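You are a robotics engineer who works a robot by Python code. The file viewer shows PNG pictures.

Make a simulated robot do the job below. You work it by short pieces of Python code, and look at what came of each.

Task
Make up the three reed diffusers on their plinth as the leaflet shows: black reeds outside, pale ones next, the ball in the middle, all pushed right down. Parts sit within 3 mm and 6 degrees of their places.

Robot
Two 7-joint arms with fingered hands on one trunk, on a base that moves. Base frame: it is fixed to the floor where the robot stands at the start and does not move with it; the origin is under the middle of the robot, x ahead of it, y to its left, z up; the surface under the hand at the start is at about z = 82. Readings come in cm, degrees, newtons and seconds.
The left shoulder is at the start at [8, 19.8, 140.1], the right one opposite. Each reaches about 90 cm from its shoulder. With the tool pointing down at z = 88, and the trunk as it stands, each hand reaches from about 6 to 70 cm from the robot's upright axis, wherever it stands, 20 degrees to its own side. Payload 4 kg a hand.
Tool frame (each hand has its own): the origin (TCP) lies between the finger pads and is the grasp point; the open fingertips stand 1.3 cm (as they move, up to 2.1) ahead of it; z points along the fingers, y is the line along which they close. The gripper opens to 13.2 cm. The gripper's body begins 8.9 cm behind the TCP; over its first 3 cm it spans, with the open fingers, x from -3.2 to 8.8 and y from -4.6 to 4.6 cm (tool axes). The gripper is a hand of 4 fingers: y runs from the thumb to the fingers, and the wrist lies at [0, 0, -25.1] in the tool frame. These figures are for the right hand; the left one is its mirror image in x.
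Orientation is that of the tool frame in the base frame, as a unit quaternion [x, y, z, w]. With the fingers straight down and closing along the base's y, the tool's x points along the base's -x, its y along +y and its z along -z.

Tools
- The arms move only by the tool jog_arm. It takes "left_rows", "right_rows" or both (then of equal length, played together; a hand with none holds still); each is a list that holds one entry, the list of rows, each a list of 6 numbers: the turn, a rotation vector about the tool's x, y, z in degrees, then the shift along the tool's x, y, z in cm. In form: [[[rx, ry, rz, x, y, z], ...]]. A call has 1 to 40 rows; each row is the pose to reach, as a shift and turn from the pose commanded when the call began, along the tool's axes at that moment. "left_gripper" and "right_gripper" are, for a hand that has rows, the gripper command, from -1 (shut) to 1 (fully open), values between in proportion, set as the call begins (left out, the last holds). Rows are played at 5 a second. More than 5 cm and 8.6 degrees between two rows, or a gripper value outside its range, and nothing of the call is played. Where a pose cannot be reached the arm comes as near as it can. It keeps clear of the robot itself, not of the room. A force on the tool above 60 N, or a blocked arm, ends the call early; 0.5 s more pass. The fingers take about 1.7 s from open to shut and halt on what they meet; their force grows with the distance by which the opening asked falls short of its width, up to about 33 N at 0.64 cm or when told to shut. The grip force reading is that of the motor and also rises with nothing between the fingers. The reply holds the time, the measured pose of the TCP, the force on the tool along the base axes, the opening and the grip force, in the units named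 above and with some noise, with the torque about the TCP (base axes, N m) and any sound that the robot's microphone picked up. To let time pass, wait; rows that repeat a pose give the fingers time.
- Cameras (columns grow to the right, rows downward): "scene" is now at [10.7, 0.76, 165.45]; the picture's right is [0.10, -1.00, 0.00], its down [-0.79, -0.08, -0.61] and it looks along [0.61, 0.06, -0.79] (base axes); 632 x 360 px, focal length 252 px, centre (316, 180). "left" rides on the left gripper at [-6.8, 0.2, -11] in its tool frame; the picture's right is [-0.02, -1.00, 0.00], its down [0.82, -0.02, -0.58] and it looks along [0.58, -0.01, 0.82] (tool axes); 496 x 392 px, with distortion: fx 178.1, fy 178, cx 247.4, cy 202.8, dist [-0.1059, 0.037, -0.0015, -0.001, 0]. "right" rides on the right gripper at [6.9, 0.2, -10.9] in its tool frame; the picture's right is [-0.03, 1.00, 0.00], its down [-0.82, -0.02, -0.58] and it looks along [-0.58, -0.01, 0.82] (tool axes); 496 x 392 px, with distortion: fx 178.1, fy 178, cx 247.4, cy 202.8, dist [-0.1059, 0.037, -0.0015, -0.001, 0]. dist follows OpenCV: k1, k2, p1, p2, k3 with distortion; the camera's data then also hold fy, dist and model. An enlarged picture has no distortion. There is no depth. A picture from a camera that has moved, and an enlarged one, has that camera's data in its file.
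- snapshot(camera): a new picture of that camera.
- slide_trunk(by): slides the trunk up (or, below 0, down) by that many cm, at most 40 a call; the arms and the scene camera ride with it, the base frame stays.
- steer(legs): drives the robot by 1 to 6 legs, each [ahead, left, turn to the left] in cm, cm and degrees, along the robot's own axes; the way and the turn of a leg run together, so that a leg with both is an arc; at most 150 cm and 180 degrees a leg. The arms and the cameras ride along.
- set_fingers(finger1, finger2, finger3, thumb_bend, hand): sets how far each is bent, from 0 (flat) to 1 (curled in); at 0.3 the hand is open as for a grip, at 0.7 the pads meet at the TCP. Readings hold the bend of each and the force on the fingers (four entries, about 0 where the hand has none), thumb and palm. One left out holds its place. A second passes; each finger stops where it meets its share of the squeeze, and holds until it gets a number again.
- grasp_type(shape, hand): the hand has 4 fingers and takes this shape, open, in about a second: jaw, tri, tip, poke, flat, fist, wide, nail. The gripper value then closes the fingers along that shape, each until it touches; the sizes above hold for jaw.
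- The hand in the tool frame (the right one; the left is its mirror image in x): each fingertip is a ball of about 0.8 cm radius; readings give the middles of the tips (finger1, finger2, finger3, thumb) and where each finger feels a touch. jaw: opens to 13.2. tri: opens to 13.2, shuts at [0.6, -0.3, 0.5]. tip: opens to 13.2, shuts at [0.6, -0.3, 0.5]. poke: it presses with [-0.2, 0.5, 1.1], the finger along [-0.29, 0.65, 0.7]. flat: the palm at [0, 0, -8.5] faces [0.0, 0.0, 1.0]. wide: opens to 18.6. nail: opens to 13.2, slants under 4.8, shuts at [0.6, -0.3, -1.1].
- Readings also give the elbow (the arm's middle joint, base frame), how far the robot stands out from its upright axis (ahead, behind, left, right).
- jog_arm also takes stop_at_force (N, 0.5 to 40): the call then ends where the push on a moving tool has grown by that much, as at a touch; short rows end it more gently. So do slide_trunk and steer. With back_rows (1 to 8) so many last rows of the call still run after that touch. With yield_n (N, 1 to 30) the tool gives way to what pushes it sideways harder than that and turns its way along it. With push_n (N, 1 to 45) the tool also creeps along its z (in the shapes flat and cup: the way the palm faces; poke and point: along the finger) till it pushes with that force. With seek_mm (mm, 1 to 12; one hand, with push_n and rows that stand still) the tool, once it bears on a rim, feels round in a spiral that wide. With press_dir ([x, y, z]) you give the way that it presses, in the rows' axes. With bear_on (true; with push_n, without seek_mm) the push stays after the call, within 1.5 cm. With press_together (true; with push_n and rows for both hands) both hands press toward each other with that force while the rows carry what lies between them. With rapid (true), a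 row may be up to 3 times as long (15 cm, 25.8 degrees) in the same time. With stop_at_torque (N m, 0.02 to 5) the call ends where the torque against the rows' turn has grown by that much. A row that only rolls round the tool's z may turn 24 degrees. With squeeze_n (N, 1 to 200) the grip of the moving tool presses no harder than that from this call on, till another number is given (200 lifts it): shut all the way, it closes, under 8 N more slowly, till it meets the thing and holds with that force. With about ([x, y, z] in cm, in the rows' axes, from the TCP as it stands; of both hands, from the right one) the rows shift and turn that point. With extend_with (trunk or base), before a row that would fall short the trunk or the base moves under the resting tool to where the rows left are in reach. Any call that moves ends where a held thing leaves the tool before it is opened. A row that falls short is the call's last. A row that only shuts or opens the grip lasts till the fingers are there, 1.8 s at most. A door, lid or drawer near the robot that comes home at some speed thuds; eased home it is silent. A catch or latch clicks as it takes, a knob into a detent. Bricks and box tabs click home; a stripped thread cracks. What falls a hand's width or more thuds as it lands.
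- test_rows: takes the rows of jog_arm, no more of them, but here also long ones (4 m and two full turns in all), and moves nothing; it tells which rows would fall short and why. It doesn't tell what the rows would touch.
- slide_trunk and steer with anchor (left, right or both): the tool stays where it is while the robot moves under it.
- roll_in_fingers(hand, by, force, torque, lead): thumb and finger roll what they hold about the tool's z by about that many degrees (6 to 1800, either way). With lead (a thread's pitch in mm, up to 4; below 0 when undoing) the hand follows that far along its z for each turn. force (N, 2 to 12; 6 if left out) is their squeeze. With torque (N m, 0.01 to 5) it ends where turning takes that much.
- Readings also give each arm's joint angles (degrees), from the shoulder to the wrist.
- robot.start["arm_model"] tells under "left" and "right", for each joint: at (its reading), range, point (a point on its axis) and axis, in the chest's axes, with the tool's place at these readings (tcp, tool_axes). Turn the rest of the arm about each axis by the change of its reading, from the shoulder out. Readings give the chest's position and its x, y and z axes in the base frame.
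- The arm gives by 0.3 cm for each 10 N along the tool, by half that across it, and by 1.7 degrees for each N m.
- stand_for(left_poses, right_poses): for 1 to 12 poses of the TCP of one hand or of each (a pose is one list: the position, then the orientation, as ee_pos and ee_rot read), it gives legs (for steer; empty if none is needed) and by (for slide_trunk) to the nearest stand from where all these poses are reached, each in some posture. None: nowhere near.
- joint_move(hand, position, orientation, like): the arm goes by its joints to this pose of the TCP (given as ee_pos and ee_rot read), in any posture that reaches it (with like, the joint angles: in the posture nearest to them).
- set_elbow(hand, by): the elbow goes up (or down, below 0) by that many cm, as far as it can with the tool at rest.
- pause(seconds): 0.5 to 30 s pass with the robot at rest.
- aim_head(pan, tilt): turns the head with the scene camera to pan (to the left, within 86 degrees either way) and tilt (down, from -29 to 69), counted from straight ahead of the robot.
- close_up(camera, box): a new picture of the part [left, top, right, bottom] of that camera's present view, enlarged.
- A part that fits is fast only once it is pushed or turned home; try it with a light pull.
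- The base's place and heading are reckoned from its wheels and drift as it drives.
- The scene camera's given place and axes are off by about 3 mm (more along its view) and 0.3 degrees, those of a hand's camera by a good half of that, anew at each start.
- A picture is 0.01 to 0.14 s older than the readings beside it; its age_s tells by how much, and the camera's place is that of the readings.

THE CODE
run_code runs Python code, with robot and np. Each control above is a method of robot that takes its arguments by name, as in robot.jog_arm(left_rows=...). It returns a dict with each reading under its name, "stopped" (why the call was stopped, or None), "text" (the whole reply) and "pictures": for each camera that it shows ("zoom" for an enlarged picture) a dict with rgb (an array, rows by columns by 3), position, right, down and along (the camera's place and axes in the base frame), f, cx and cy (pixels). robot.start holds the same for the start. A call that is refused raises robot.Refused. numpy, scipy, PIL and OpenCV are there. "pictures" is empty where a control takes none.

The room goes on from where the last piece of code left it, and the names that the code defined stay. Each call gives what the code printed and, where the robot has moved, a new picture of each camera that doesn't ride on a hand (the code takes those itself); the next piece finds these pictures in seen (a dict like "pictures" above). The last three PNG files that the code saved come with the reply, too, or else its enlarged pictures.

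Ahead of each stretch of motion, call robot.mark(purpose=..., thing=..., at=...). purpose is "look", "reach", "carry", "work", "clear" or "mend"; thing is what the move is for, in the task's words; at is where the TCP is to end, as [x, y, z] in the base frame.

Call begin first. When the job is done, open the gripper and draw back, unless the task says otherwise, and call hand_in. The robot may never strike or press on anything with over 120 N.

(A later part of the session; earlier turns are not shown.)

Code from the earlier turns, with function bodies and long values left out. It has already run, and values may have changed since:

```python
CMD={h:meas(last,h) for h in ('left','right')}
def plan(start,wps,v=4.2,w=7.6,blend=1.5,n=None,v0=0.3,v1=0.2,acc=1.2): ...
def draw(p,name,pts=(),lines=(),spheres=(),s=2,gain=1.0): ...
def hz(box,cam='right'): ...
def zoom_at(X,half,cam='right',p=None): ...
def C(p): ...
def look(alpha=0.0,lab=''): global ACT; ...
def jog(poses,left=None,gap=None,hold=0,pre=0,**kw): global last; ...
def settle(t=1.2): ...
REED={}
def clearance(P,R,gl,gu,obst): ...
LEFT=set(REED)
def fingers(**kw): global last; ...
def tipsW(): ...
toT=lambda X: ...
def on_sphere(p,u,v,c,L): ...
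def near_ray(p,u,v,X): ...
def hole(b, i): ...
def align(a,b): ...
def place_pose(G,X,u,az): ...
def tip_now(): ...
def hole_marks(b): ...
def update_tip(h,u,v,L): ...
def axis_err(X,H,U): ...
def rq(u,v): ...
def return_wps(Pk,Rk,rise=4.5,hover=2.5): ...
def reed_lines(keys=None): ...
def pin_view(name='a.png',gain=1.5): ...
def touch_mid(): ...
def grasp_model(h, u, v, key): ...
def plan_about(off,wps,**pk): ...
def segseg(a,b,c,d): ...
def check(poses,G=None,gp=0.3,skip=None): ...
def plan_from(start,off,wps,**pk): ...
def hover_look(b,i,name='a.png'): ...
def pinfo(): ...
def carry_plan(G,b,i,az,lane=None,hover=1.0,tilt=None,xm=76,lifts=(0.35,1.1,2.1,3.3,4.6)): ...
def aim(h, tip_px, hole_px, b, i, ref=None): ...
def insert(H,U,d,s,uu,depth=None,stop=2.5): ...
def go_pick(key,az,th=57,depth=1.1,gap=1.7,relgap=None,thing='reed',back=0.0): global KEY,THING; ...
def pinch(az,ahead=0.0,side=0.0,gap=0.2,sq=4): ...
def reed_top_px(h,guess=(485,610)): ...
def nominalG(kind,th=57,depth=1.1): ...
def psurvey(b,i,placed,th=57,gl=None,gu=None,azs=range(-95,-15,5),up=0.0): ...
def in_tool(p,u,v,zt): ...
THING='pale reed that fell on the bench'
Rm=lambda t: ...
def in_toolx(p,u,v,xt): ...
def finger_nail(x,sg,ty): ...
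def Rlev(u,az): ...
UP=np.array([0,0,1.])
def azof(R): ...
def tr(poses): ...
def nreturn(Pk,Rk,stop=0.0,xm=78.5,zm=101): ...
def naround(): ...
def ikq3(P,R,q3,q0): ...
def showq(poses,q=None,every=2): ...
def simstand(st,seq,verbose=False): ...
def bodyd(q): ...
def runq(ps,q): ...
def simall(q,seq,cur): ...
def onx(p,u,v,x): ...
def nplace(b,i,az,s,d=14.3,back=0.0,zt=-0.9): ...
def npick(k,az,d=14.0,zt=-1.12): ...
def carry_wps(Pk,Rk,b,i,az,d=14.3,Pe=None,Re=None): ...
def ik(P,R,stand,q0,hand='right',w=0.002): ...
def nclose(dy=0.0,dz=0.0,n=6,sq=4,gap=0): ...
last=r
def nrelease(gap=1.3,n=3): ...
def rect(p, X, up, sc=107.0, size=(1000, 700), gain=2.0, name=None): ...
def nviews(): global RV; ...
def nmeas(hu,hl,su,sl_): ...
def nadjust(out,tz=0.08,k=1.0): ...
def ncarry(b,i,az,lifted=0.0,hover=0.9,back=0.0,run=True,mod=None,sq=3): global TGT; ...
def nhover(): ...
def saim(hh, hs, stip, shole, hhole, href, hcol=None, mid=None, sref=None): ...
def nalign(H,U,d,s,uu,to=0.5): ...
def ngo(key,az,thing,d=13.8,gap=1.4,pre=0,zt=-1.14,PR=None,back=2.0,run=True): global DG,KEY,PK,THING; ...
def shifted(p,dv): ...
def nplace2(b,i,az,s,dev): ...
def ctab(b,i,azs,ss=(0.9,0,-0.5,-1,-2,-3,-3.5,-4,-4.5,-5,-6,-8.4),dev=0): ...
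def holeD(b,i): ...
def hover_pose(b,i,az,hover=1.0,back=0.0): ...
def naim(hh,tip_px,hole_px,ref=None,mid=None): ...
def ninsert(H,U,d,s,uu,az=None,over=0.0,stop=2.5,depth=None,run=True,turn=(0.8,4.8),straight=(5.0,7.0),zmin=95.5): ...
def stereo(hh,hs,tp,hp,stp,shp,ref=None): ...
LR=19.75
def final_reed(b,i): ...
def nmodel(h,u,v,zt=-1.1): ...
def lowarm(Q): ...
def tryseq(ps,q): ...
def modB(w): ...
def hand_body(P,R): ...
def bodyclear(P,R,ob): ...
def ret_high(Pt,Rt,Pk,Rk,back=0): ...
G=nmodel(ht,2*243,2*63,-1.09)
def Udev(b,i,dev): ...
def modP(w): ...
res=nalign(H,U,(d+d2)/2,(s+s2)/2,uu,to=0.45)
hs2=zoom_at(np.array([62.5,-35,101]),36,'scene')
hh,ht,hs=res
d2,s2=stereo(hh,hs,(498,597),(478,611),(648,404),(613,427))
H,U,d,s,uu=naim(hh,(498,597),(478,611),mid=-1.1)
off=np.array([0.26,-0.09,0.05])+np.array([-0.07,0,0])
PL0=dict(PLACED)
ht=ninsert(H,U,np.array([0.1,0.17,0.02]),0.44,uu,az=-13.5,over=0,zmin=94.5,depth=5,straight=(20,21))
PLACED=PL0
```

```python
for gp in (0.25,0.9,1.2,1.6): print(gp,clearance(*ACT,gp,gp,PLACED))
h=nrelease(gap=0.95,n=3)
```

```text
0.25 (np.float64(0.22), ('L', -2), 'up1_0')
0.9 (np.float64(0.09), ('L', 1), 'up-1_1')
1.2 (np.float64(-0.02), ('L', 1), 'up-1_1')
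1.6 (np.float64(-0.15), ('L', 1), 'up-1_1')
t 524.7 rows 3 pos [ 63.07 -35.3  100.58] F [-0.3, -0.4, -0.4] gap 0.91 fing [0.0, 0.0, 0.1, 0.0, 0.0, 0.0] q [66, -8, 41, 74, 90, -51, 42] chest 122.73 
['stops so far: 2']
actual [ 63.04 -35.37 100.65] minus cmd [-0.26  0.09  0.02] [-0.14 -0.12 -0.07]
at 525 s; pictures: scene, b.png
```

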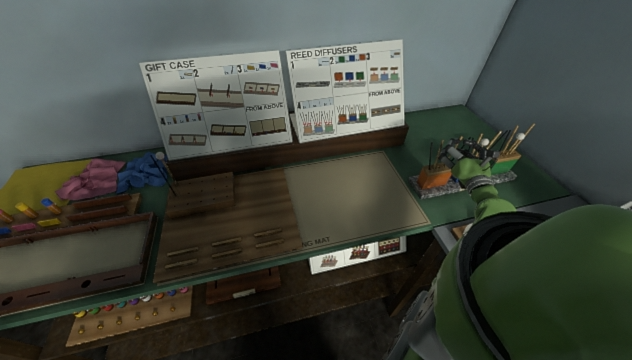

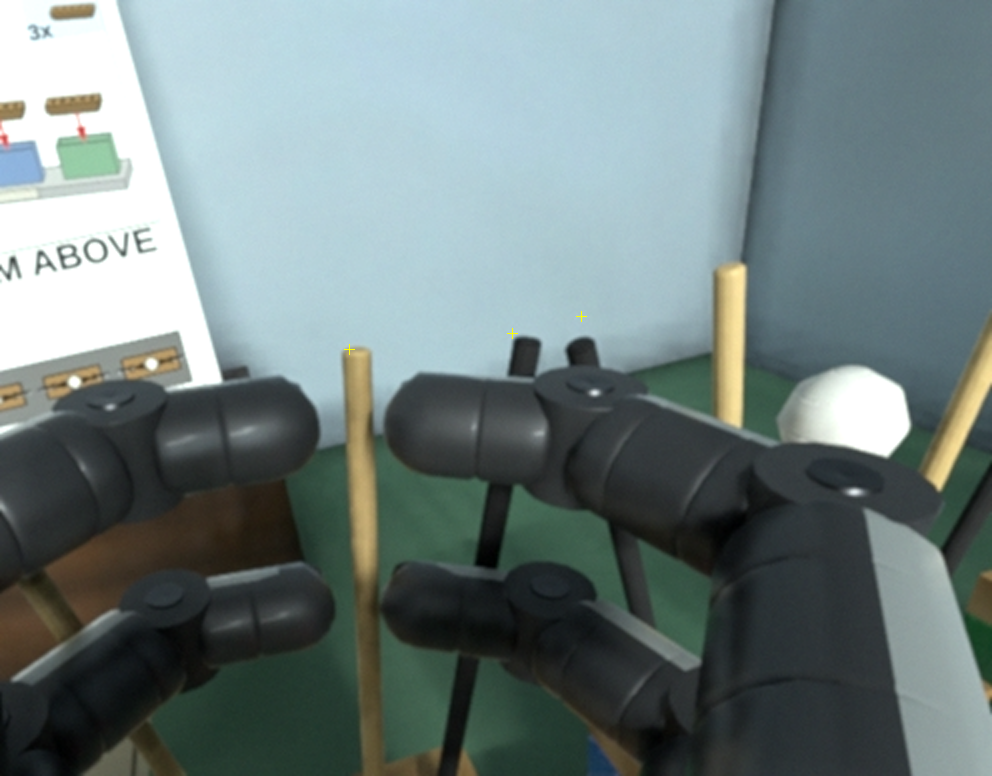

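```python
for k in PLACED: print(k,np.round(PLACED[k]['top'],2))
DEVX=0
ob={k:REED[k] for k in LEFT if k!=(2,0)}
for az in (10,20,30,45,60,70,80,90):
    P,R=npick((2,0),az,d=12.2); print('ball',az,clearance(P,R,1.6,1.6,ob),tryseq([(P,R)],np.array([-21,12,28,58,79,-28,26.]))[:2])
ob={k:REED[k] for k in LEFT if k!=(1,0)}
for az in (35,45,50,55,60):
    P,R=npick((1,0),az,d=13.8); print('black',az,clearance(P,R,1.6,1.6,ob))
for dd in (13.8,15.0):
  G=dict(top=np.array([LR-dd,-0.1,-1.1]),tip=np.array([-dd,-0.1,-1.1]),L=LR,mid=-1.1)
  print('d',dd)
  for dv in (0,-2.5):
    ctab('R',-2,[-70,-60,-50,-45,-40,-35,-30,-20,-10,0,10,20],dev=dv)
```

```text
('R', 0) [ 62.8  -58.45  99.65]
('R', -1) [ 63.45 -61.9  103.3 ]
('L', 1) [ 62.48 -29.4  103.35]
('L', 2) [ 62.45 -26.59 102.98]
('R', 1) [ 63.69 -55.97 103.35]
('R', 2) [ 62.65 -52.6  103.07]
('M', -2) [ 62.75 -51.37 102.99]
('M', -1) [ 62.73 -48.58 103.35]
('M', 1) [ 62.67 -42.42 103.35]
('M', 2) [ 62.65 -39.63 102.99]
('M', 0) [ 62.7 -45.5  99.7]
('L', -2) [ 62.59 -38.35 102.99]
('L', -1) [ 62.56 -35.56 103.35]
ball 10 (np.float64(2.47), (1, 0), 'up-1_2') ([[-37, 66, -12, 19, 60, 44, 14], [-37, 66, -12, 19, 60, 44, 14]], np.float64(0.94))
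ball 20 (np.float64(1.83), (1, 0), 'up-1_2') ([[-34, 52, 1, 27, 63, 29, 15], [-34, 52, 1, 27, 63, 29, 15]], np.float64(0.01))
ball 30 (np.float64(1.29), (1, 0), 'up-1_2') ([[-30, 44, 5, 35, 63, 12, 22], [-30, 44, 5, 35, 63, 12, 22]], np.float64(0.0))
ball 45 (np.float64(0.49), (1, 0), 'up-1_1') ([[-23, 48, -3, 40, 112, -14, -15], [-23, 48, -3, 40, 112, -14, -15]], np.float64(0.01))
ball 60 (np.float64(-0.53), (1, 0), 'up-1_1') ([[-18, 65, -12, 19, 125, -40, -18], [-18, 65, -12, 19, 125, -40, -18]], np.float64(0.4))
ball 70 (np.float64(-1.0), (1, 0), 'lo-1_1') ([[-15, 66, -12, 19, 117, -49, -7], [-15, 66, -12, 19, 117, -49, -7]], np.float64(2.16))
ball 80 (np.float64(-0.64), (1, 0), 'up-1_1') ([[-14, 67, -12, 19, 114, -57, -1], [-14, 67, -12, 19, 114, -57, -1]], np.float64(4.17))
ball 90 (np.float64(-0.19), (1, 0), 'up-1_0') ([[-13, 68, -12, 19, 111, -64, 4], [-13, 68, -12, 19, 111, -64, 4]], np.float64(6.34))
black 35 (np.float64(1.93), (2, 0), 'lo1_0')
black 45 (np.float64(1.59), (2, 0), 'lo1_0')
black 50 (np.float64(1.38), (2, 0), 'lo1_0')
black 55 (np.float64(1.14), (2, 0), 'lo1_0')
black 60 (np.float64(0.87), (2, 0), 'lo1_0')
d 13.8
   -70 0 [1.24, 0.47, -0.01, -0.48, -1.11, -1.4, -1.36, -1.37, -1.4, -1.33, -1.29, -1.16]
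   -60 0 [1.08, 0.5, 0.18, -0.24, -0.73, -0.99, -1.1, -1.18, -1.19, -1.14, -1.03, -1.17]
   -50 0 [0.87, 0.19, -0.03, -0.07, -0.05, -0.19, -0.33, -0.48, -0.62, -0.76, -1.04, -1.06]
   -45 0 [0.77, 0.04, -0.21, -0.25, -0.24, -0.22, -0.2, -0.53, -0.79, -0.9, -0.71, -1.28]
   -40 0 [0.69, -0.1, -0.4, -0.44, -0.43, -0.4, -0.4, -0.81, -1.14, -1.3, -0.89, -1.26]
   -35 0 [0.63, -0.21, -0.58, -0.65, -0.61, -0.59, -0.57, -1.03, -1.45, -1.71, -1.13, -1.65]
   -30 0 [0.59, -0.29, -0.73, -0.83, -0.8, -0.78, -0.76, -1.11, -1.59, -1.98, -1.22, -1.86]
   -20 0 [0.59, -0.29, -0.74, -0.87, -0.94, -1.01, -1.04, -1.04, -1.28, -1.48, -1.0, -1.44]
   -10 0 [0.68, -0.12, -0.44, -0.52, -0.58, -0.63, -0.66, -0.68, -0.7, -0.8, -0.79, -0.95]
   0 0 [0.84, 0.15, -0.08, -0.14, -0.2, -0.27, -0.3, -0.34, -0.37, -0.41, -0.48, -0.62]
   10 0 [1.03, 0.43, 0.25, 0.2, 0.13, 0.06, 0.02, -0.01, -0.05, -0.08, -0.16, -0.34]
   20 0 [1.23, 0.69, 0.54, 0.49, 0.41, 0.34, 0.3, 0.26, 0.23, 0.19, 0.11, -0.07]
   -70 -2.5 [1.42, 0.57, 0.12, -0.29, -1.2, -1.36, -1.2, -1.3, -1.46, -1.25, -1.48, -1.3]
   -60 -2.5 [1.34, 0.81, 0.63, 0.23, -0.34, -0.58, -0.74, -0.9, -1.06, -1.2, -1.28, -1.14]
   -50 -2.5 [1.05, 0.42, 0.2, 0.15, 0.22, 0.16, -0.03, -0.4, -0.69, -0.86, -0.71, -1.33]
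   -45 -2.5 [0.92, 0.23, -0.02, -0.08, 0.0, 0.0, -0.18, -0.58, -0.92, -1.13, -0.95, -1.09]
   -40 -2.5 [0.82, 0.08, -0.21, -0.29, -0.22, -0.21, -0.27, -0.71, -1.1, -1.36, -1.13, -1.28]
   -35 -2.5 [0.75, -0.04, -0.38, -0.48, -0.46, -0.43, -0.43, -0.88, -1.34, -1.72, -1.38, -1.59]
   -30 -2.5 [0.71, -0.15, -0.57, -0.73, -0.7, -0.65, -0.64, -0.9, -1.4, -1.88, -1.45, -1.69]
   -20 -2.5 [0.67, -0.22, -0.71, -0.98, -1.01, -0.95, -1.01, -1.05, -1.06, -1.26, -1.04, -1.18]
   -10 -2.5 [0.77, -0.03, -0.38, -0.49, -0.54, -0.61, -0.64, -0.67, -0.7, -0.72, -0.78, -0.89]
   0 -2.5 [0.99, 0.3, 0.06, -0.02, -0.1, -0.17, -0.2, -0.24, -0.28, -0.33, -0.4, -0.58]
   10 -2.5 [1.25, 0.67, 0.48, 0.41, 0.32, 0.23, 0.19, 0.14, 0.1, 0.06, -0.04, -0.25]
   20 -2.5 [1.51, 1.0, 0.85, 0.79, 0.68, 0.58, 0.53, 0.48, 0.44, 0.39, 0.29, 0.04]
d 15.0
   -70 0 [2.26, 1.51, 1.06, 0.64, -0.3, -1.09, -1.11, -1.33, -1.43, -1.29, -1.28, -1.33]
   -60 0 [2.1, 1.32, 0.93, 0.6, -0.08, -0.68, -0.81, -0.94, -1.06, -1.15, -1.17, -1.12]
   -50 0 [1.96, 1.13, 0.7, 0.32, -0.07, -0.06, -0.05, -0.13, -0.27, -0.42, -0.7, -1.32]
   -45 0 [1.89, 1.04, 0.6, 0.19, -0.26, -0.24, -0.23, -0.22, -0.21, -0.4, -0.88, -1.05]
   -40 0 [1.84, 0.97, 0.5, 0.06, -0.45, -0.43, -0.42, -0.41, -0.39, -0.65, -1.26, -0.76]
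   -35 0 [1.8, 0.92, 0.43, -0.03, -0.66, -0.62, -0.61, -0.6, -0.58, -0.84, -1.65, -0.66]
   -30 0 [1.78, 0.88, 0.39, -0.1, -0.85, -0.8, -0.8, -0.78, -0.77, -0.91, -1.86, -0.95]
   -20 0 [1.78, 0.88, 0.39, -0.1, -0.85, -0.93, -0.96, -1.0, -1.03, -1.05, -1.44, -1.04]
   -10 0 [1.84, 0.97, 0.49, 0.04, -0.5, -0.57, -0.59, -0.62, -0.65, -0.67, -0.78, -0.88]
   0 0 [1.94, 1.11, 0.67, 0.28, -0.12, -0.18, -0.22, -0.25, -0.29, -0.33, -0.39, -0.55]
   10 0 [2.07, 1.28, 0.88, 0.54, 0.21, 0.14, 0.11, 0.07, 0.04, 0.0, -0.07, -0.25]
   20 0 [2.21, 1.46, 1.09, 0.79, 0.51, 0.43, 0.39, 0.35, 0.32, 0.28, 0.2, 0.02]
   -70 -2.5 [2.56, 1.71, 1.23, 0.76, -0.14, -1.0, -1.45, -1.43, -1.27, -1.2, -1.33, -1.25]
   -60 -2.5 [2.29, 1.56, 1.2, 0.91, 0.38, -0.27, -0.41, -0.52, -0.68, -0.84, -1.14, -0.94]
   -50 -2.5 [2.09, 1.3, 0.89, 0.54, 0.15, 0.21, 0.22, 0.22, 0.07, -0.26, -0.81, -1.09]
   -45 -2.5 [2.01, 1.18, 0.75, 0.37, -0.08, -0.01, 0.01, 0.0, -0.01, -0.43, -1.06, -0.73]
   -40 -2.5 [1.95, 1.1, 0.64, 0.23, -0.29, -0.23, -0.22, -0.21, -0.21, -0.53, -1.28, -0.57]
   -35 -2.5 [1.9, 1.04, 0.57, 0.13, -0.48, -0.47, -0.45, -0.43, -0.43, -0.69, -1.59, -0.72]
   -30 -2.5 [1.88, 1.0, 0.51, 0.03, -0.72, -0.71, -0.69, -0.66, -0.64, -0.7, -1.69, -1.01]
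   -20 -2.5 [1.87, 0.97, 0.47, -0.02, -0.95, -1.02, -1.0, -0.96, -0.98, -1.04, -1.18, -1.02]
   -10 -2.5 [1.93, 1.06, 0.59, 0.14, -0.48, -0.53, -0.56, -0.6, -0.63, -0.66, -0.71, -0.87]
   0 -2.5 [2.07, 1.25, 0.82, 0.44, -0.0, -0.08, -0.12, -0.16, -0.19, -0.22, -0.31, -0.48]
   10 -2.5 [2.25, 1.48, 1.1, 0.78, 0.43, 0.34, 0.29, 0.25, 0.2, 0.16, 0.08, -0.15]
   20 -2.5 [2.45, 1.73, 1.38, 1.09, 0.81, 0.7, 0.65, 0.6, 0.55, 0.5, 0.41, 0.17]
at 525 s; pictures: none, as the robot has not moved
```

```python
PLACED[('R',0)]['top']=np.array([62.75,-58.65,99.65])
for mid in (-1.1,-0.6):
  G=dict(top=np.array([LR-14.1,-0.1,mid]),tip=np.array([-14.1,-0.1,mid]),L=LR,mid=mid)
  outl=[]
  for az in (-62,-58,-55,-52,-49,-46):
    for dv,dx in ((0,0),(-2.5,0),(-1.8,1.8),(0,2.5),(-1.8,-1.8)):
        DEVX=dx; c=[float(clearance(*nplace2('R',-2,az,s,dv),0.25,0.25,PLACED)[0]) for s in (0,-0.5,-1,-1.5,-2,-2.5,-3,-3.5,-4,-4.5)]
        outl.append((min(c[:8]),az,dv,dx,c))
  for o in sorted(outl,reverse=True)[:5]: print(mid,o)
DEVX=1.8
for az in (-55,-50,-46):
    pp=[nplace2('R',-2,az,s,-1.8) for s in (0.8,0,-2,-4,-7)]
    print(az,tryseq(pp,np.array([57,-10,49,72,44,-20,49.])),[bodyclear(P,R,PLACED) for P,R in pp])
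DEVX=0
```

```text
-1.1 (0.11, -46, -1.8, 1.8, [0.7, 0.44, 0.31, 0.3, 0.29, 0.28, 0.26, 0.11, -0.13, -0.44])
-1.1 (0.11, -49, -2.5, 0, [0.57, 0.27, 0.11, 0.12, 0.15, 0.18, 0.18, 0.17, -0.14, -0.46])
-1.1 (-0.02, -46, -2.5, 0, [0.47, 0.15, -0.02, -0.02, 0.02, 0.05, 0.05, 0.05, -0.24, -0.58])
-1.1 (-0.04, -52, -2.5, 0, [0.67, 0.4, 0.26, 0.26, 0.29, 0.27, 0.11, -0.04, -0.2, -0.35])
-1.1 (-0.12, -49, -1.8, 1.8, [0.8, 0.55, 0.43, 0.42, 0.3, 0.15, 0.01, -0.12, -0.26, -0.38])
-0.6 (-0.18, -52, -2.5, 0, [0.41, 0.06, -0.14, -0.16, -0.16, -0.16, -0.17, -0.18, -0.27, -0.43])
-0.6 (-0.22, -46, -1.8, 1.8, [0.37, 0.03, -0.16, -0.18, -0.2, -0.21, -0.22, -0.22, -0.23, -0.47])
-0.6 (-0.23, -49, -1.8, 1.8, [0.44, 0.12, -0.05, -0.06, -0.08, -0.09, -0.1, -0.23, -0.37, -0.52])
-0.6 (-0.3, -49, -2.5, 0, [0.33, -0.04, -0.27, -0.29, -0.3, -0.3, -0.29, -0.3, -0.31, -0.44])
-0.6 (-0.36, -46, 0, 2.5, [0.26, -0.08, -0.24, -0.25, -0.26, -0.27, -0.27, -0.36, -0.47, -0.56])
-55 ([[66, 46, 24, 31, 9, -28, 101], [65, 40, 21, 33, 5, -19, 101]], np.float64(0.0), np.float64(27.8), np.float64(102.5)) [(4.76, "('R', 2)"), (4.25, "('R', 2)"), (3.2, "('R', 2)"), (2.57, "('R', 2)"), (2.48, "('R', 2)")]
-50 ([[68, 46, 26, 27, 27, -27, 84], [67, 41, 22, 31, 30, -19, 76]], np.float64(0.0), np.float64(27.7), np.float64(102.3)) [(5.53, "('R', 2)"), (5.06, "('R', 2)"), (4.11, "('R', 2)"), (3.54, "('R', 2)"), (3.42, "('R', 2)")]
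-46 ([[70, 47, 24, 28, 41, -28, 72], [69, 43, 18, 33, 47, -22, 62]], np.float64(0.0), np.float64(28.0), np.float64(102.2)) [(6.17, "('R', 2)"), (5.73, "('R', 2)"), (4.84, "('R', 2)"), (4.33, "('R', 2)"), (4.16, "('R', 2)")]
at 525 s; pictures: none, as the robot has not moved
```

```python
res=ngo((1,0),54,'black reed',gap=1.4,pre=0,d=14.1,zt=-1.16)
```

```text
30 rows; hand (np.float64(-0.08), 0, "(('L', 1), 'up-1_1')") reed (9,) every row is in reach
body 11.3 err 0.0 low 98.5 [-22  32  15  45  88 -26  17]
NOT RUN [15.2, 14.5, 13.9, 12.9, 11.9, 11.5, 11.3, 11.6, 12.4, 13.5, 14.2, 14.8, 15.6, 16.0, 15.6, 15.5, 15.6, 15.8, 16.2, 16.8, 17.4, 18.0, 18.7, 19.5, 20.5, 21.2, 21.7, 22.2, 22.5, 22.7]
at 525 s; pictures: scene
```

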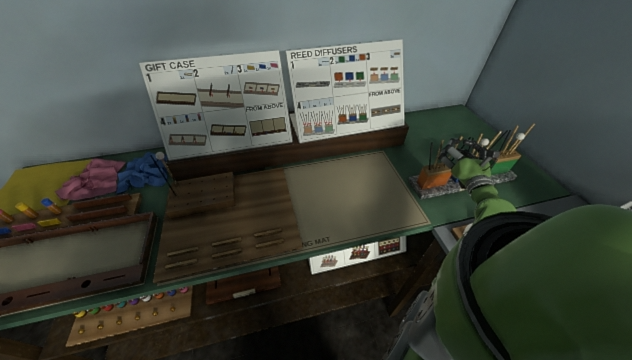

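```python
PL0=dict(PLACED); off=np.array([0.26,-0.09,0.0])
PLACED={k:dict(kind=v['kind'],base=v['base']+off,top=v['top']+off) for k,v in PL0.items()}
try: res=ngo((1,0),54,'black reed',gap=1.4,pre=0,d=14.1,zt=-1.16)
finally: PLACED=PL0
```

```text
30 rows; hand (np.float64(0.06), 0, "(('L', 1), 'up-1_1')") reed (9,) every row is in reach
body 11.3 err 0.0 low 98.5 [-22  32  15  45  88 -26  17]
t 531.7 rows 31 pos [76.73 53.   97.1 ] F [-0.3, 0.8, -0.1] gap 1.32 fing [0.0, 0.1, 0.0, 0.1, 0.1, 0.1] q [-22, 30, 16, 46, 86, -25, 18] chest 122.81 
['stops so far: 2']
actual [76.73 52.95 96.97] minus cmd [ 0.01 -0.05 -0.16] [-0.07 -0.27 -0.27]
target in tool [ 0.09 -0.09  0.01] act-cmd [ 0.01 -0.02 -0.09]
at 532 s; pictures: scene, a.png, c.png
```

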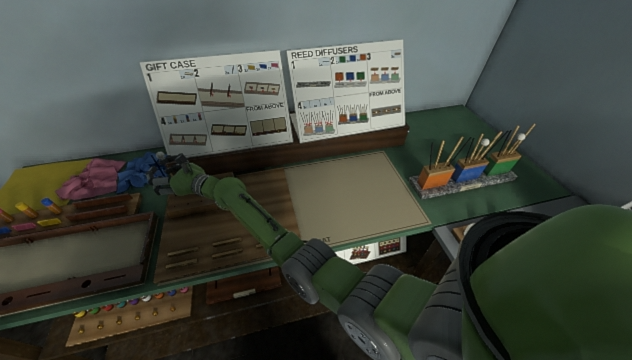

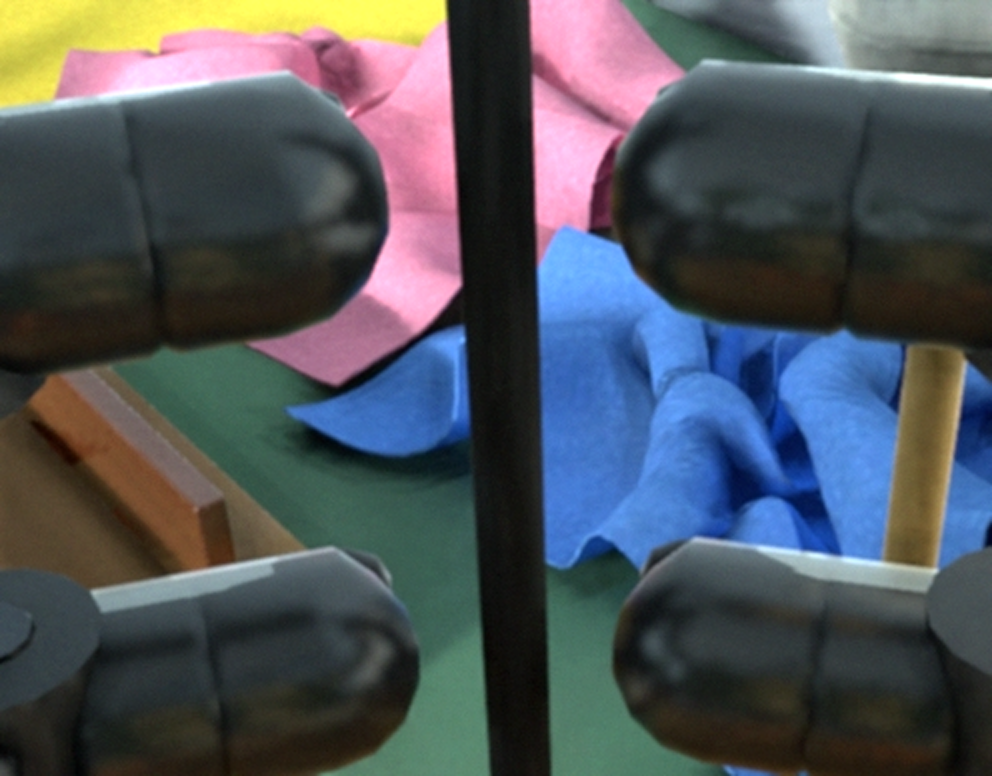

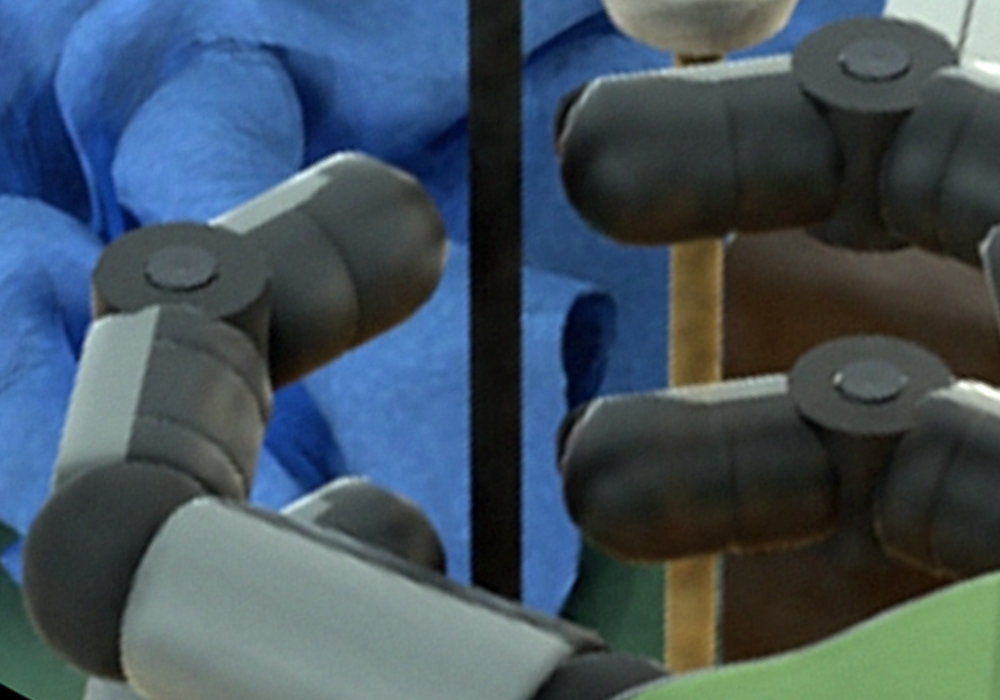

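```python
out=nmeas((388,613,497),(419,613,516),(446,560,495),(446,562,496)); m=out.mean(0); print(m)
Pt,Rt=CMD['right']; Pn=Pt+Rt[:,1]*m[0]+Rt[:,2]*0.11
robot.mark(purpose='reach',thing=THING,at=Pn.tolist())
r=jog(plan(CMD['right'],[(Pn,Rt)],n=2)); settle(); look(0,'adj'); h,hs=nviews()
```

```text
dy,dz upper/lower [[-0.02, 0.12], [0.0, 0.16]] cy,cz 0.89 -0.46
[-0.01  0.14]
t 532.7 rows 2 pos [76.73 53.04 96.86] F [0.7, -0.3, -0.1] gap 1.32 fing [0.1, 0.1, 0.1, 0.1, 0.0, 0.0] q [-22, 31, 16, 46, 86, -25, 18] chest 122.81 
['stops so far: 2']
actual [76.83 53.11 96.78] minus cmd [ 0.04  0.02 -0.34] [-0.12 -0.24 -0.3 ]
at 533 s; pictures: scene, a.png, c.png
```

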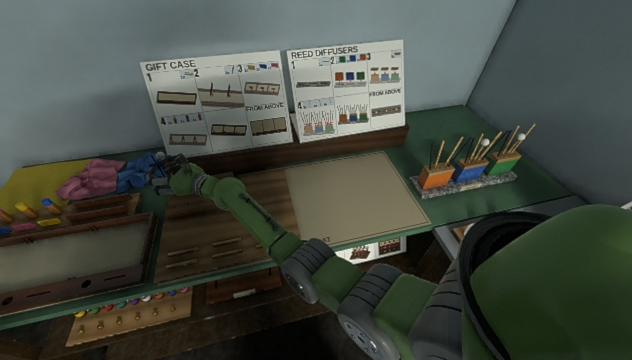

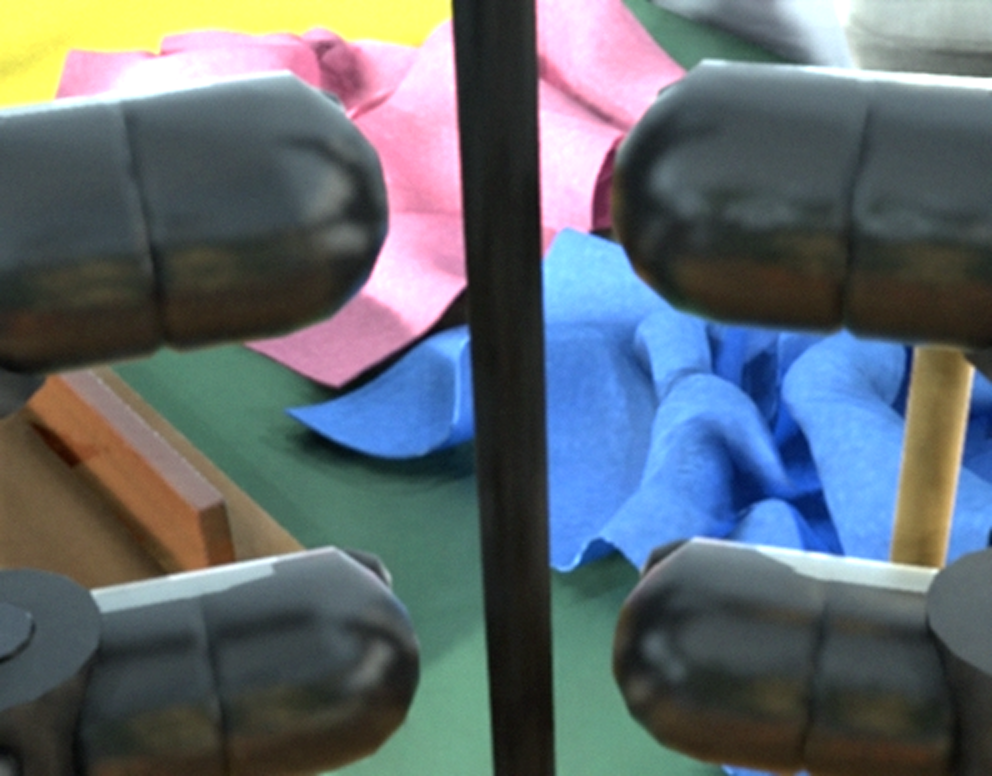

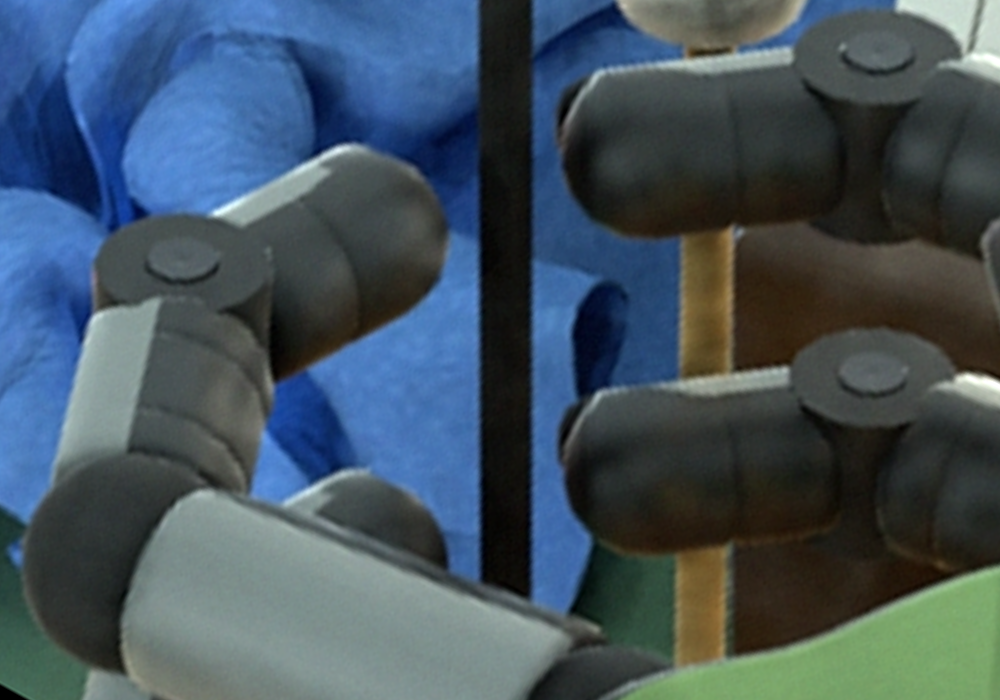

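```python
out=nmeas((388,613,502),(419,613,520),(448,562,505),(448,564,506)); m=out.mean(0); print(m)
ht=nclose(0.0,float(np.clip(m[1]-0.015,-0.03,0.03)))
```

```text
dy,dz upper/lower [[0.01, 0.02], [0.03, 0.06]] cy,cz 0.89 -0.45
[0.02 0.04]
t 534.5 rows 6 pos [76.73 53.04 96.86] F [-0.2, -0.3, 0.0] gap 0.28 fing [2.8, 2.9, 3.1, 0.0, 2.5, 0.0] q [-22, 31, 16, 46, 86, -25, 18] chest 122.81 
['stops so far: 2']
tips [1.72, 0.78, -1.12] [1.9, -0.92, -1.25] ff [2.8, 2.9, 3.1, 0.0, 2.5, 0.0] grip 4.0 gap 0.28 ['right_touch: [[1.81, 0.15, -1.15], [-1.79, 0.35, -1.13], [-1.81, -0.19, -1.14], [1.91, -0.34, -1.1]]']
actual [76.82 53.12 96.79] minus cmd [ 0.03  0.01 -0.34] [-0.11 -0.21 -0.29]
at 535 s; pictures: scene, a.png, c.png, b.png
```

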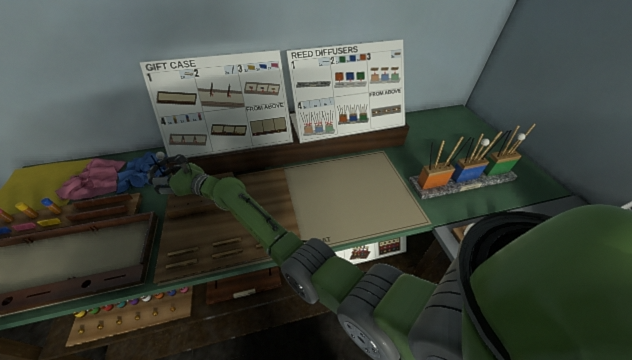

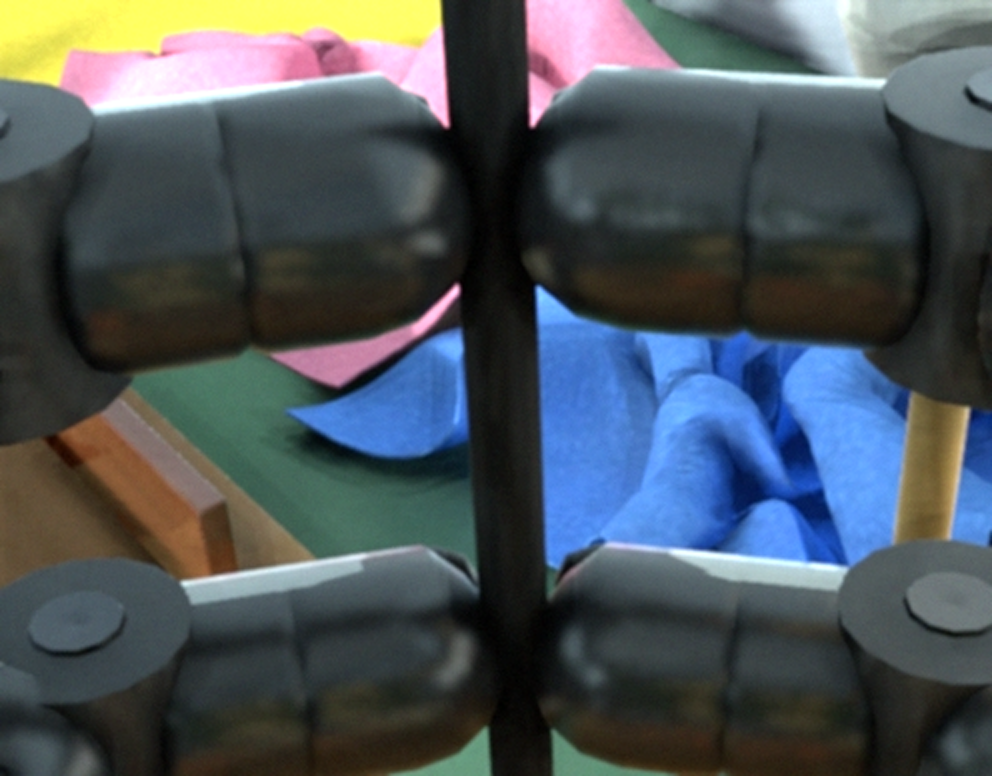

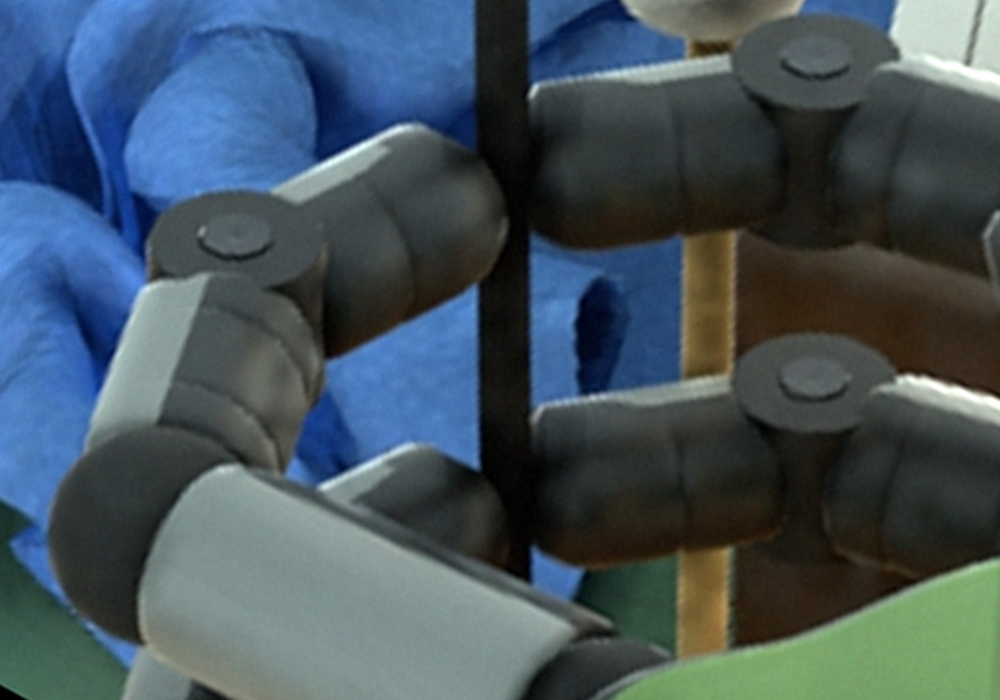

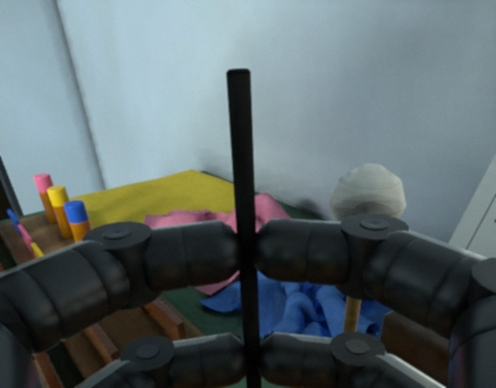

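```python
G=nmodel(ht,2*238.5,2*71,-1.13); DEV=-1.6; DEVX=1.6
hs=hz([410,115,550,194],'scene'); draw(C(hs),'c.png',gain=1.4,pts=[PLACED[k]['top'] for k in PLACED])
ctab('R',-2,[-51,-49,-47,-45,-43],dev=DEV)
def modR(w):
    w=list(w); Pe,Re=w[-1]; zc=109.6
    return w[:2]+[(np.array([75.5,30,106.8]),w[2][1]),(np.array([77,4,zc]),Rlev(UP,26)),(np.array([76,-18,zc]),Rlev(UP,-3)),(np.array([72.5,-42,zc]),Rlev(UP,-27)),(np.array([68.5,-60,zc]),Rlev(Udev('R',-1,0),-44)),(np.r_[Pe[0]+1.6,Pe[1]-0.5,zc-0.8],Re),(Pe,Re)]
ps=ncarry('R',-2,-47,hover=0.8,run=False,mod=modR)
Q,e,bd=runq(ps,np.array(last['right_joint angles'])); print(np.round(Q[::3]).astype(int)); print(np.round(np.abs(np.diff(Q,axis=0)).max(0)),lowarm(Q).min())
print(min(bodyclear(P,R,PLACED) for P,R in ps))
```

```text
top [ 5.8  -0.14 -1.13] tip [-13.95   0.06  -1.13]
   -51 -1.6 [1.35, 0.75, 0.55, 0.48, 0.13, -0.16, -0.31, -0.45, -0.59, -0.72, -0.94, -1.11]
   -49 -1.6 [1.3, 0.68, 0.47, 0.4, 0.25, -0.03, -0.17, -0.3, -0.42, -0.53, -0.79, -1.28]
   -47 -1.6 [1.25, 0.62, 0.39, 0.31, 0.3, 0.13, 0.01, -0.2, -0.47, -0.63, -0.74, -1.2]
   -45 -1.6 [1.2, 0.55, 0.31, 0.23, 0.22, 0.2, 0.07, -0.28, -0.57, -0.74, -0.62, -1.03]
   -43 -1.6 [1.15, 0.48, 0.23, 0.15, 0.14, 0.13, 0.02, -0.35, -0.64, -0.82, -0.69, -1.16]
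38 rows; hand (np.float64(1.11), 0, "((2, 0), 'lo1_0')") reed (np.float64(1.34), 37, "('R', -1)") every row is in reach
body 13.9 err 0.0 [ 69  50  24  23  40 -25  70]
NOT RUN
[[-22  32  16  45  86 -26  18]
 [-22  29  24  44  78 -27  28]
 [-20  17  39  48  68 -32  43]
 [ -7   3  47  60  74 -46  47]
 [  6  -5  52  69  79 -56  50]
 [ 19 -10  56  73  77 -58  55]
 [ 30 -12  57  75  73 -55  58]
 [ 39 -11  58  73  62 -48  61]
 [ 48  -5  56  66  56 -42  62]
 [ 55   8  51  55  49 -35  62]
 [ 61  24  44  39  39 -29  69]
 [ 66  47  30  23  35 -25  74]
 [ 69  51  24  22  40 -25  71]]
[5. 8. 6. 6. 4. 5. 6.] 105.66122712611381
(2.05, "('L', 1)")
at 535 s; pictures: scene, c.png
```

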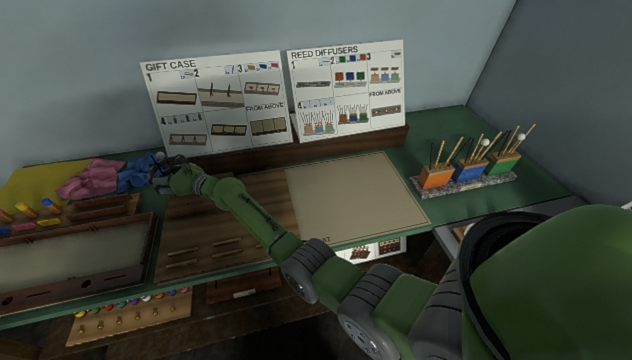

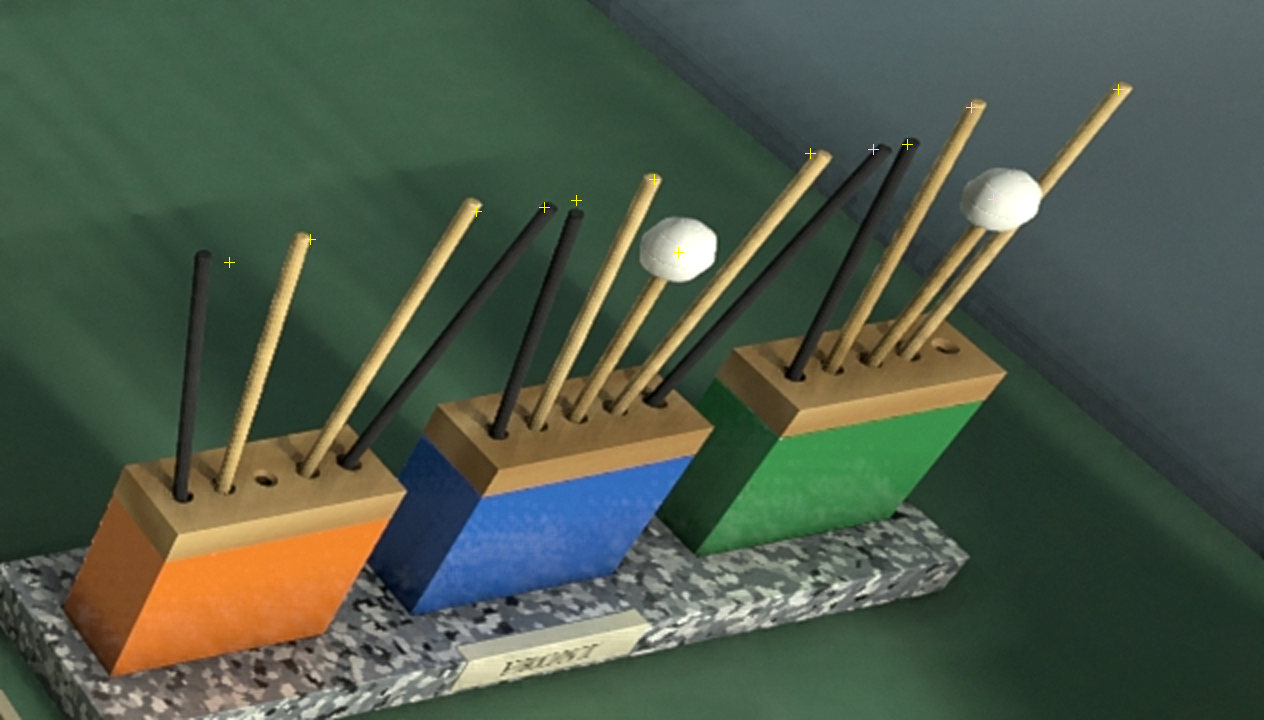

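```python
PLACED[('R',0)]['top']=np.array([62.55,-58.65,99.65])
res=ncarry('R',-2,-46.5,hover=0.7,mod=modR,sq=4)
```

```text
38 rows; hand (np.float64(1.11), 0, "((2, 0), 'lo1_0')") reed (np.float64(1.33), 37, "('R', -1)") every row is in reach
body 13.9 err 0.0 [ 69  50  23  24  42 -25  69]
t 543.4 rows 39 pos [ 63.95 -66.08 105.72] F [-0.1, -0.9, 0.0] gap 0.25 fing [2.3, 2.5, 2.4, 0.1, 2.3, 0.0] q [70, 48, 27, 22, 42, -25, 69] chest 122.78 
['stops so far: 2']
tips [1.72, 0.78, -1.12] [1.9, -0.92, -1.25] ff [2.3, 2.5, 2.4, 0.1, 2.3, 0.0] grip 4.2 gap 0.25 ['right_touch: [[1.78, 0.21, -0.88], [-1.93, 0.36, -0.95], [-1.79, -0.19, -1.01], [1.86, -0.2, -1.09]]']
actual [ 63.96 -66.05 105.56] minus cmd [-0.22  0.12 -0.23] [-0.05 -0.08 -0.05]
at 543 s; pictures: scene, a.png, b.png, c.png
```

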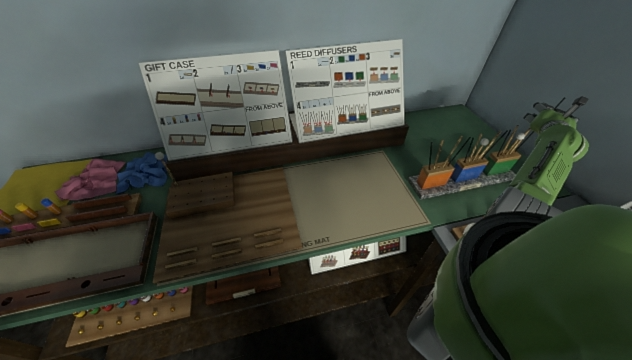

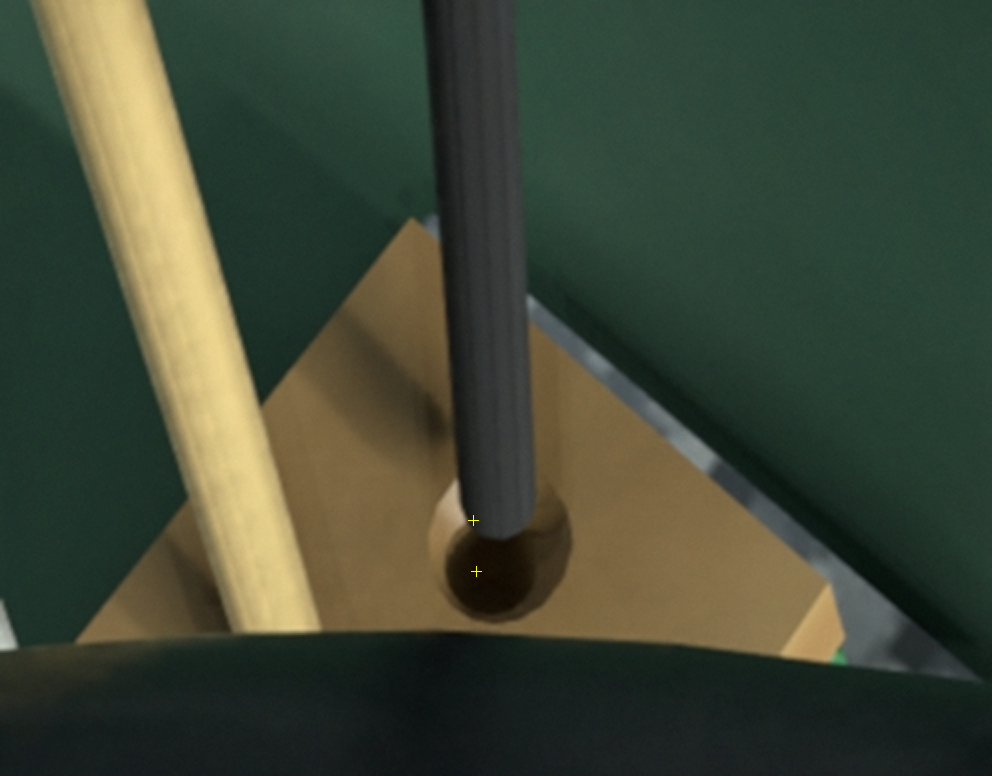

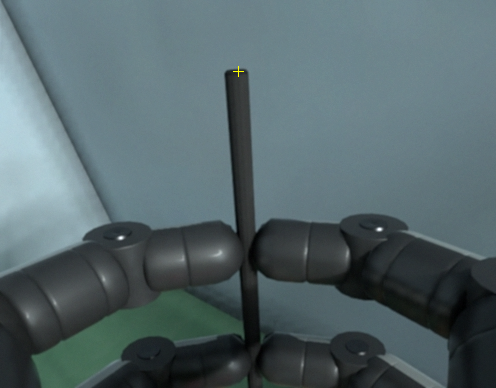

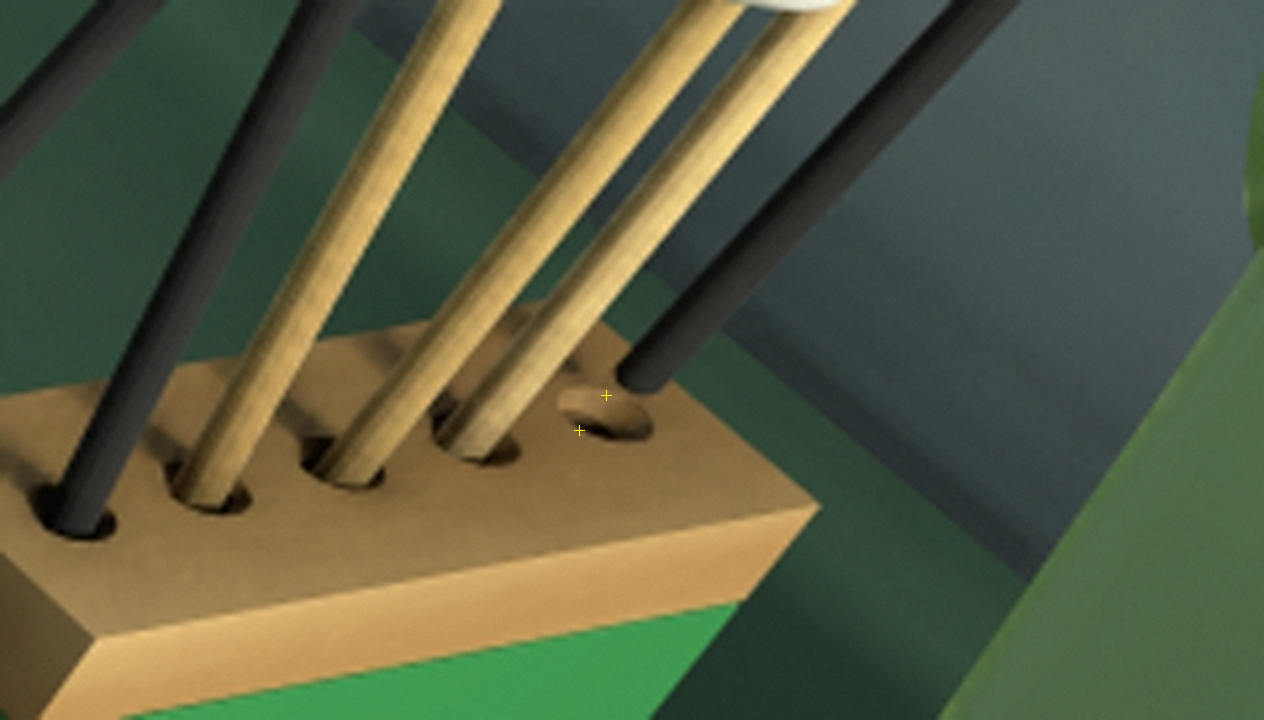

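```python
hh,ht,hs=res
d2,s2=stereo(hh,hs,(499,517),(501,542),(638,380),(605,413))
H,U,d,s,uu=naim(hh,(499,517),(501,542),mid=-1.0)
print(in_toolx(ht,2*236.5,2*71,G['top'][0]),G['top'])
PL0=dict(PLACED); off=np.array([0.22,-0.12,0.1])+(H-holeD('R',-2)[0])*np.array([1,1,0]); print(off)
PLACED={k:dict(kind=v['kind'],base=v['base']+off,top=v['top']+off) for k,v in PL0.items()}
for az in (-49,-46.5,-44):
  for dep in (3,3.5,4):
    print(az,dep,end=' '); ninsert(H,U,(d+d2)/2,(s+s2)/2,uu,az=az,over=0,zmin=94.5,depth=dep,straight=(20,21),turn=(0.5,3),run=False)
PLACED=PL0
hs2=zoom_at(np.array([63.5,-63,103]),30,'scene'); draw(C(hs2),'b.png',gain=1.7,pts=[PLACED[k]['top'] for k in PLACED])
h2=hz([170,180,300,283]); draw(C(h2),'a.png',gain=1.7,pts=[PLACED[k]['top'] for k in PLACED])
```

```text
stereo corr [0.07 0.05 0.01] height 0.52 [0. 0.]
lid [ 62.78 -58.54  91.85] tip in tool [-13.95   0.22  -1.11] corr [0.03 0.09 0.02] tool [-0.   -0.09 -0.05] height 0.4 angle off [ 0.22 -0.74 -0.19]
[ 5.8  -0.18 -1.03] [ 5.8  -0.23 -0.95]
[ 0.2  -0.21  0.1 ]
-49 3 12 rows; hand (np.float64(0.03), 11, "(('R', 1), 'up-1_2')") reed (9,) every row is in reach
body 28.6 err 0.0 low 105.9
NOT RUN
-49 3.5 13 rows; hand (np.float64(-0.1), 12, "(('R', 1), 'up-1_2')") reed (9,) every row is in reach
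body 28.5 err 0.0 low 105.4
NOT RUN
-49 4 14 rows; hand (np.float64(-0.23), 13, "(('R', 1), 'up-1_2')") reed (9,) every row is in reach
body 28.5 err 0.0 low 104.9
NOT RUN
-46.5 3 12 rows; hand (np.float64(0.14), 11, "(('R', -1), 'up-1_0')") reed (9,) every row is in reach
body 28.8 err 0.0 low 105.7
NOT RUN
-46.5 3.5 13 rows; hand (np.float64(0.07), 12, "(('R', 1), 'up-1_2')") reed (9,) every row is in reach
body 28.7 err 0.0 low 105.3
NOT RUN
-46.5 4 14 rows; hand (np.float64(-0.08), 13, "(('R', 1), 'up-1_2')") reed (9,) every row is in reach
body 28.7 err 0.0 low 104.8
NOT RUN
-44 3 12 rows; hand (np.float64(0.05), 11, "(('R', -1), 'up-1_0')") reed (9,) every row is in reach
body 29.1 err 0.0 low 105.4
NOT RUN
-44 3.5 13 rows; hand (np.float64(0.04), 11, "(('R', -1), 'up-1_0')") reed (9,) every row is in reach
body 29.0 err 0.0 low 105.1
NOT RUN
-44 4 14 rows; hand (np.float64(-0.15), 13, "(('R', 0), 'up-1_2')") reed (9,) every row is in reach
body 29.0 err 0.0 low 104.7
NOT RUN
at 543 s; pictures: scene, b.png, a.png
```

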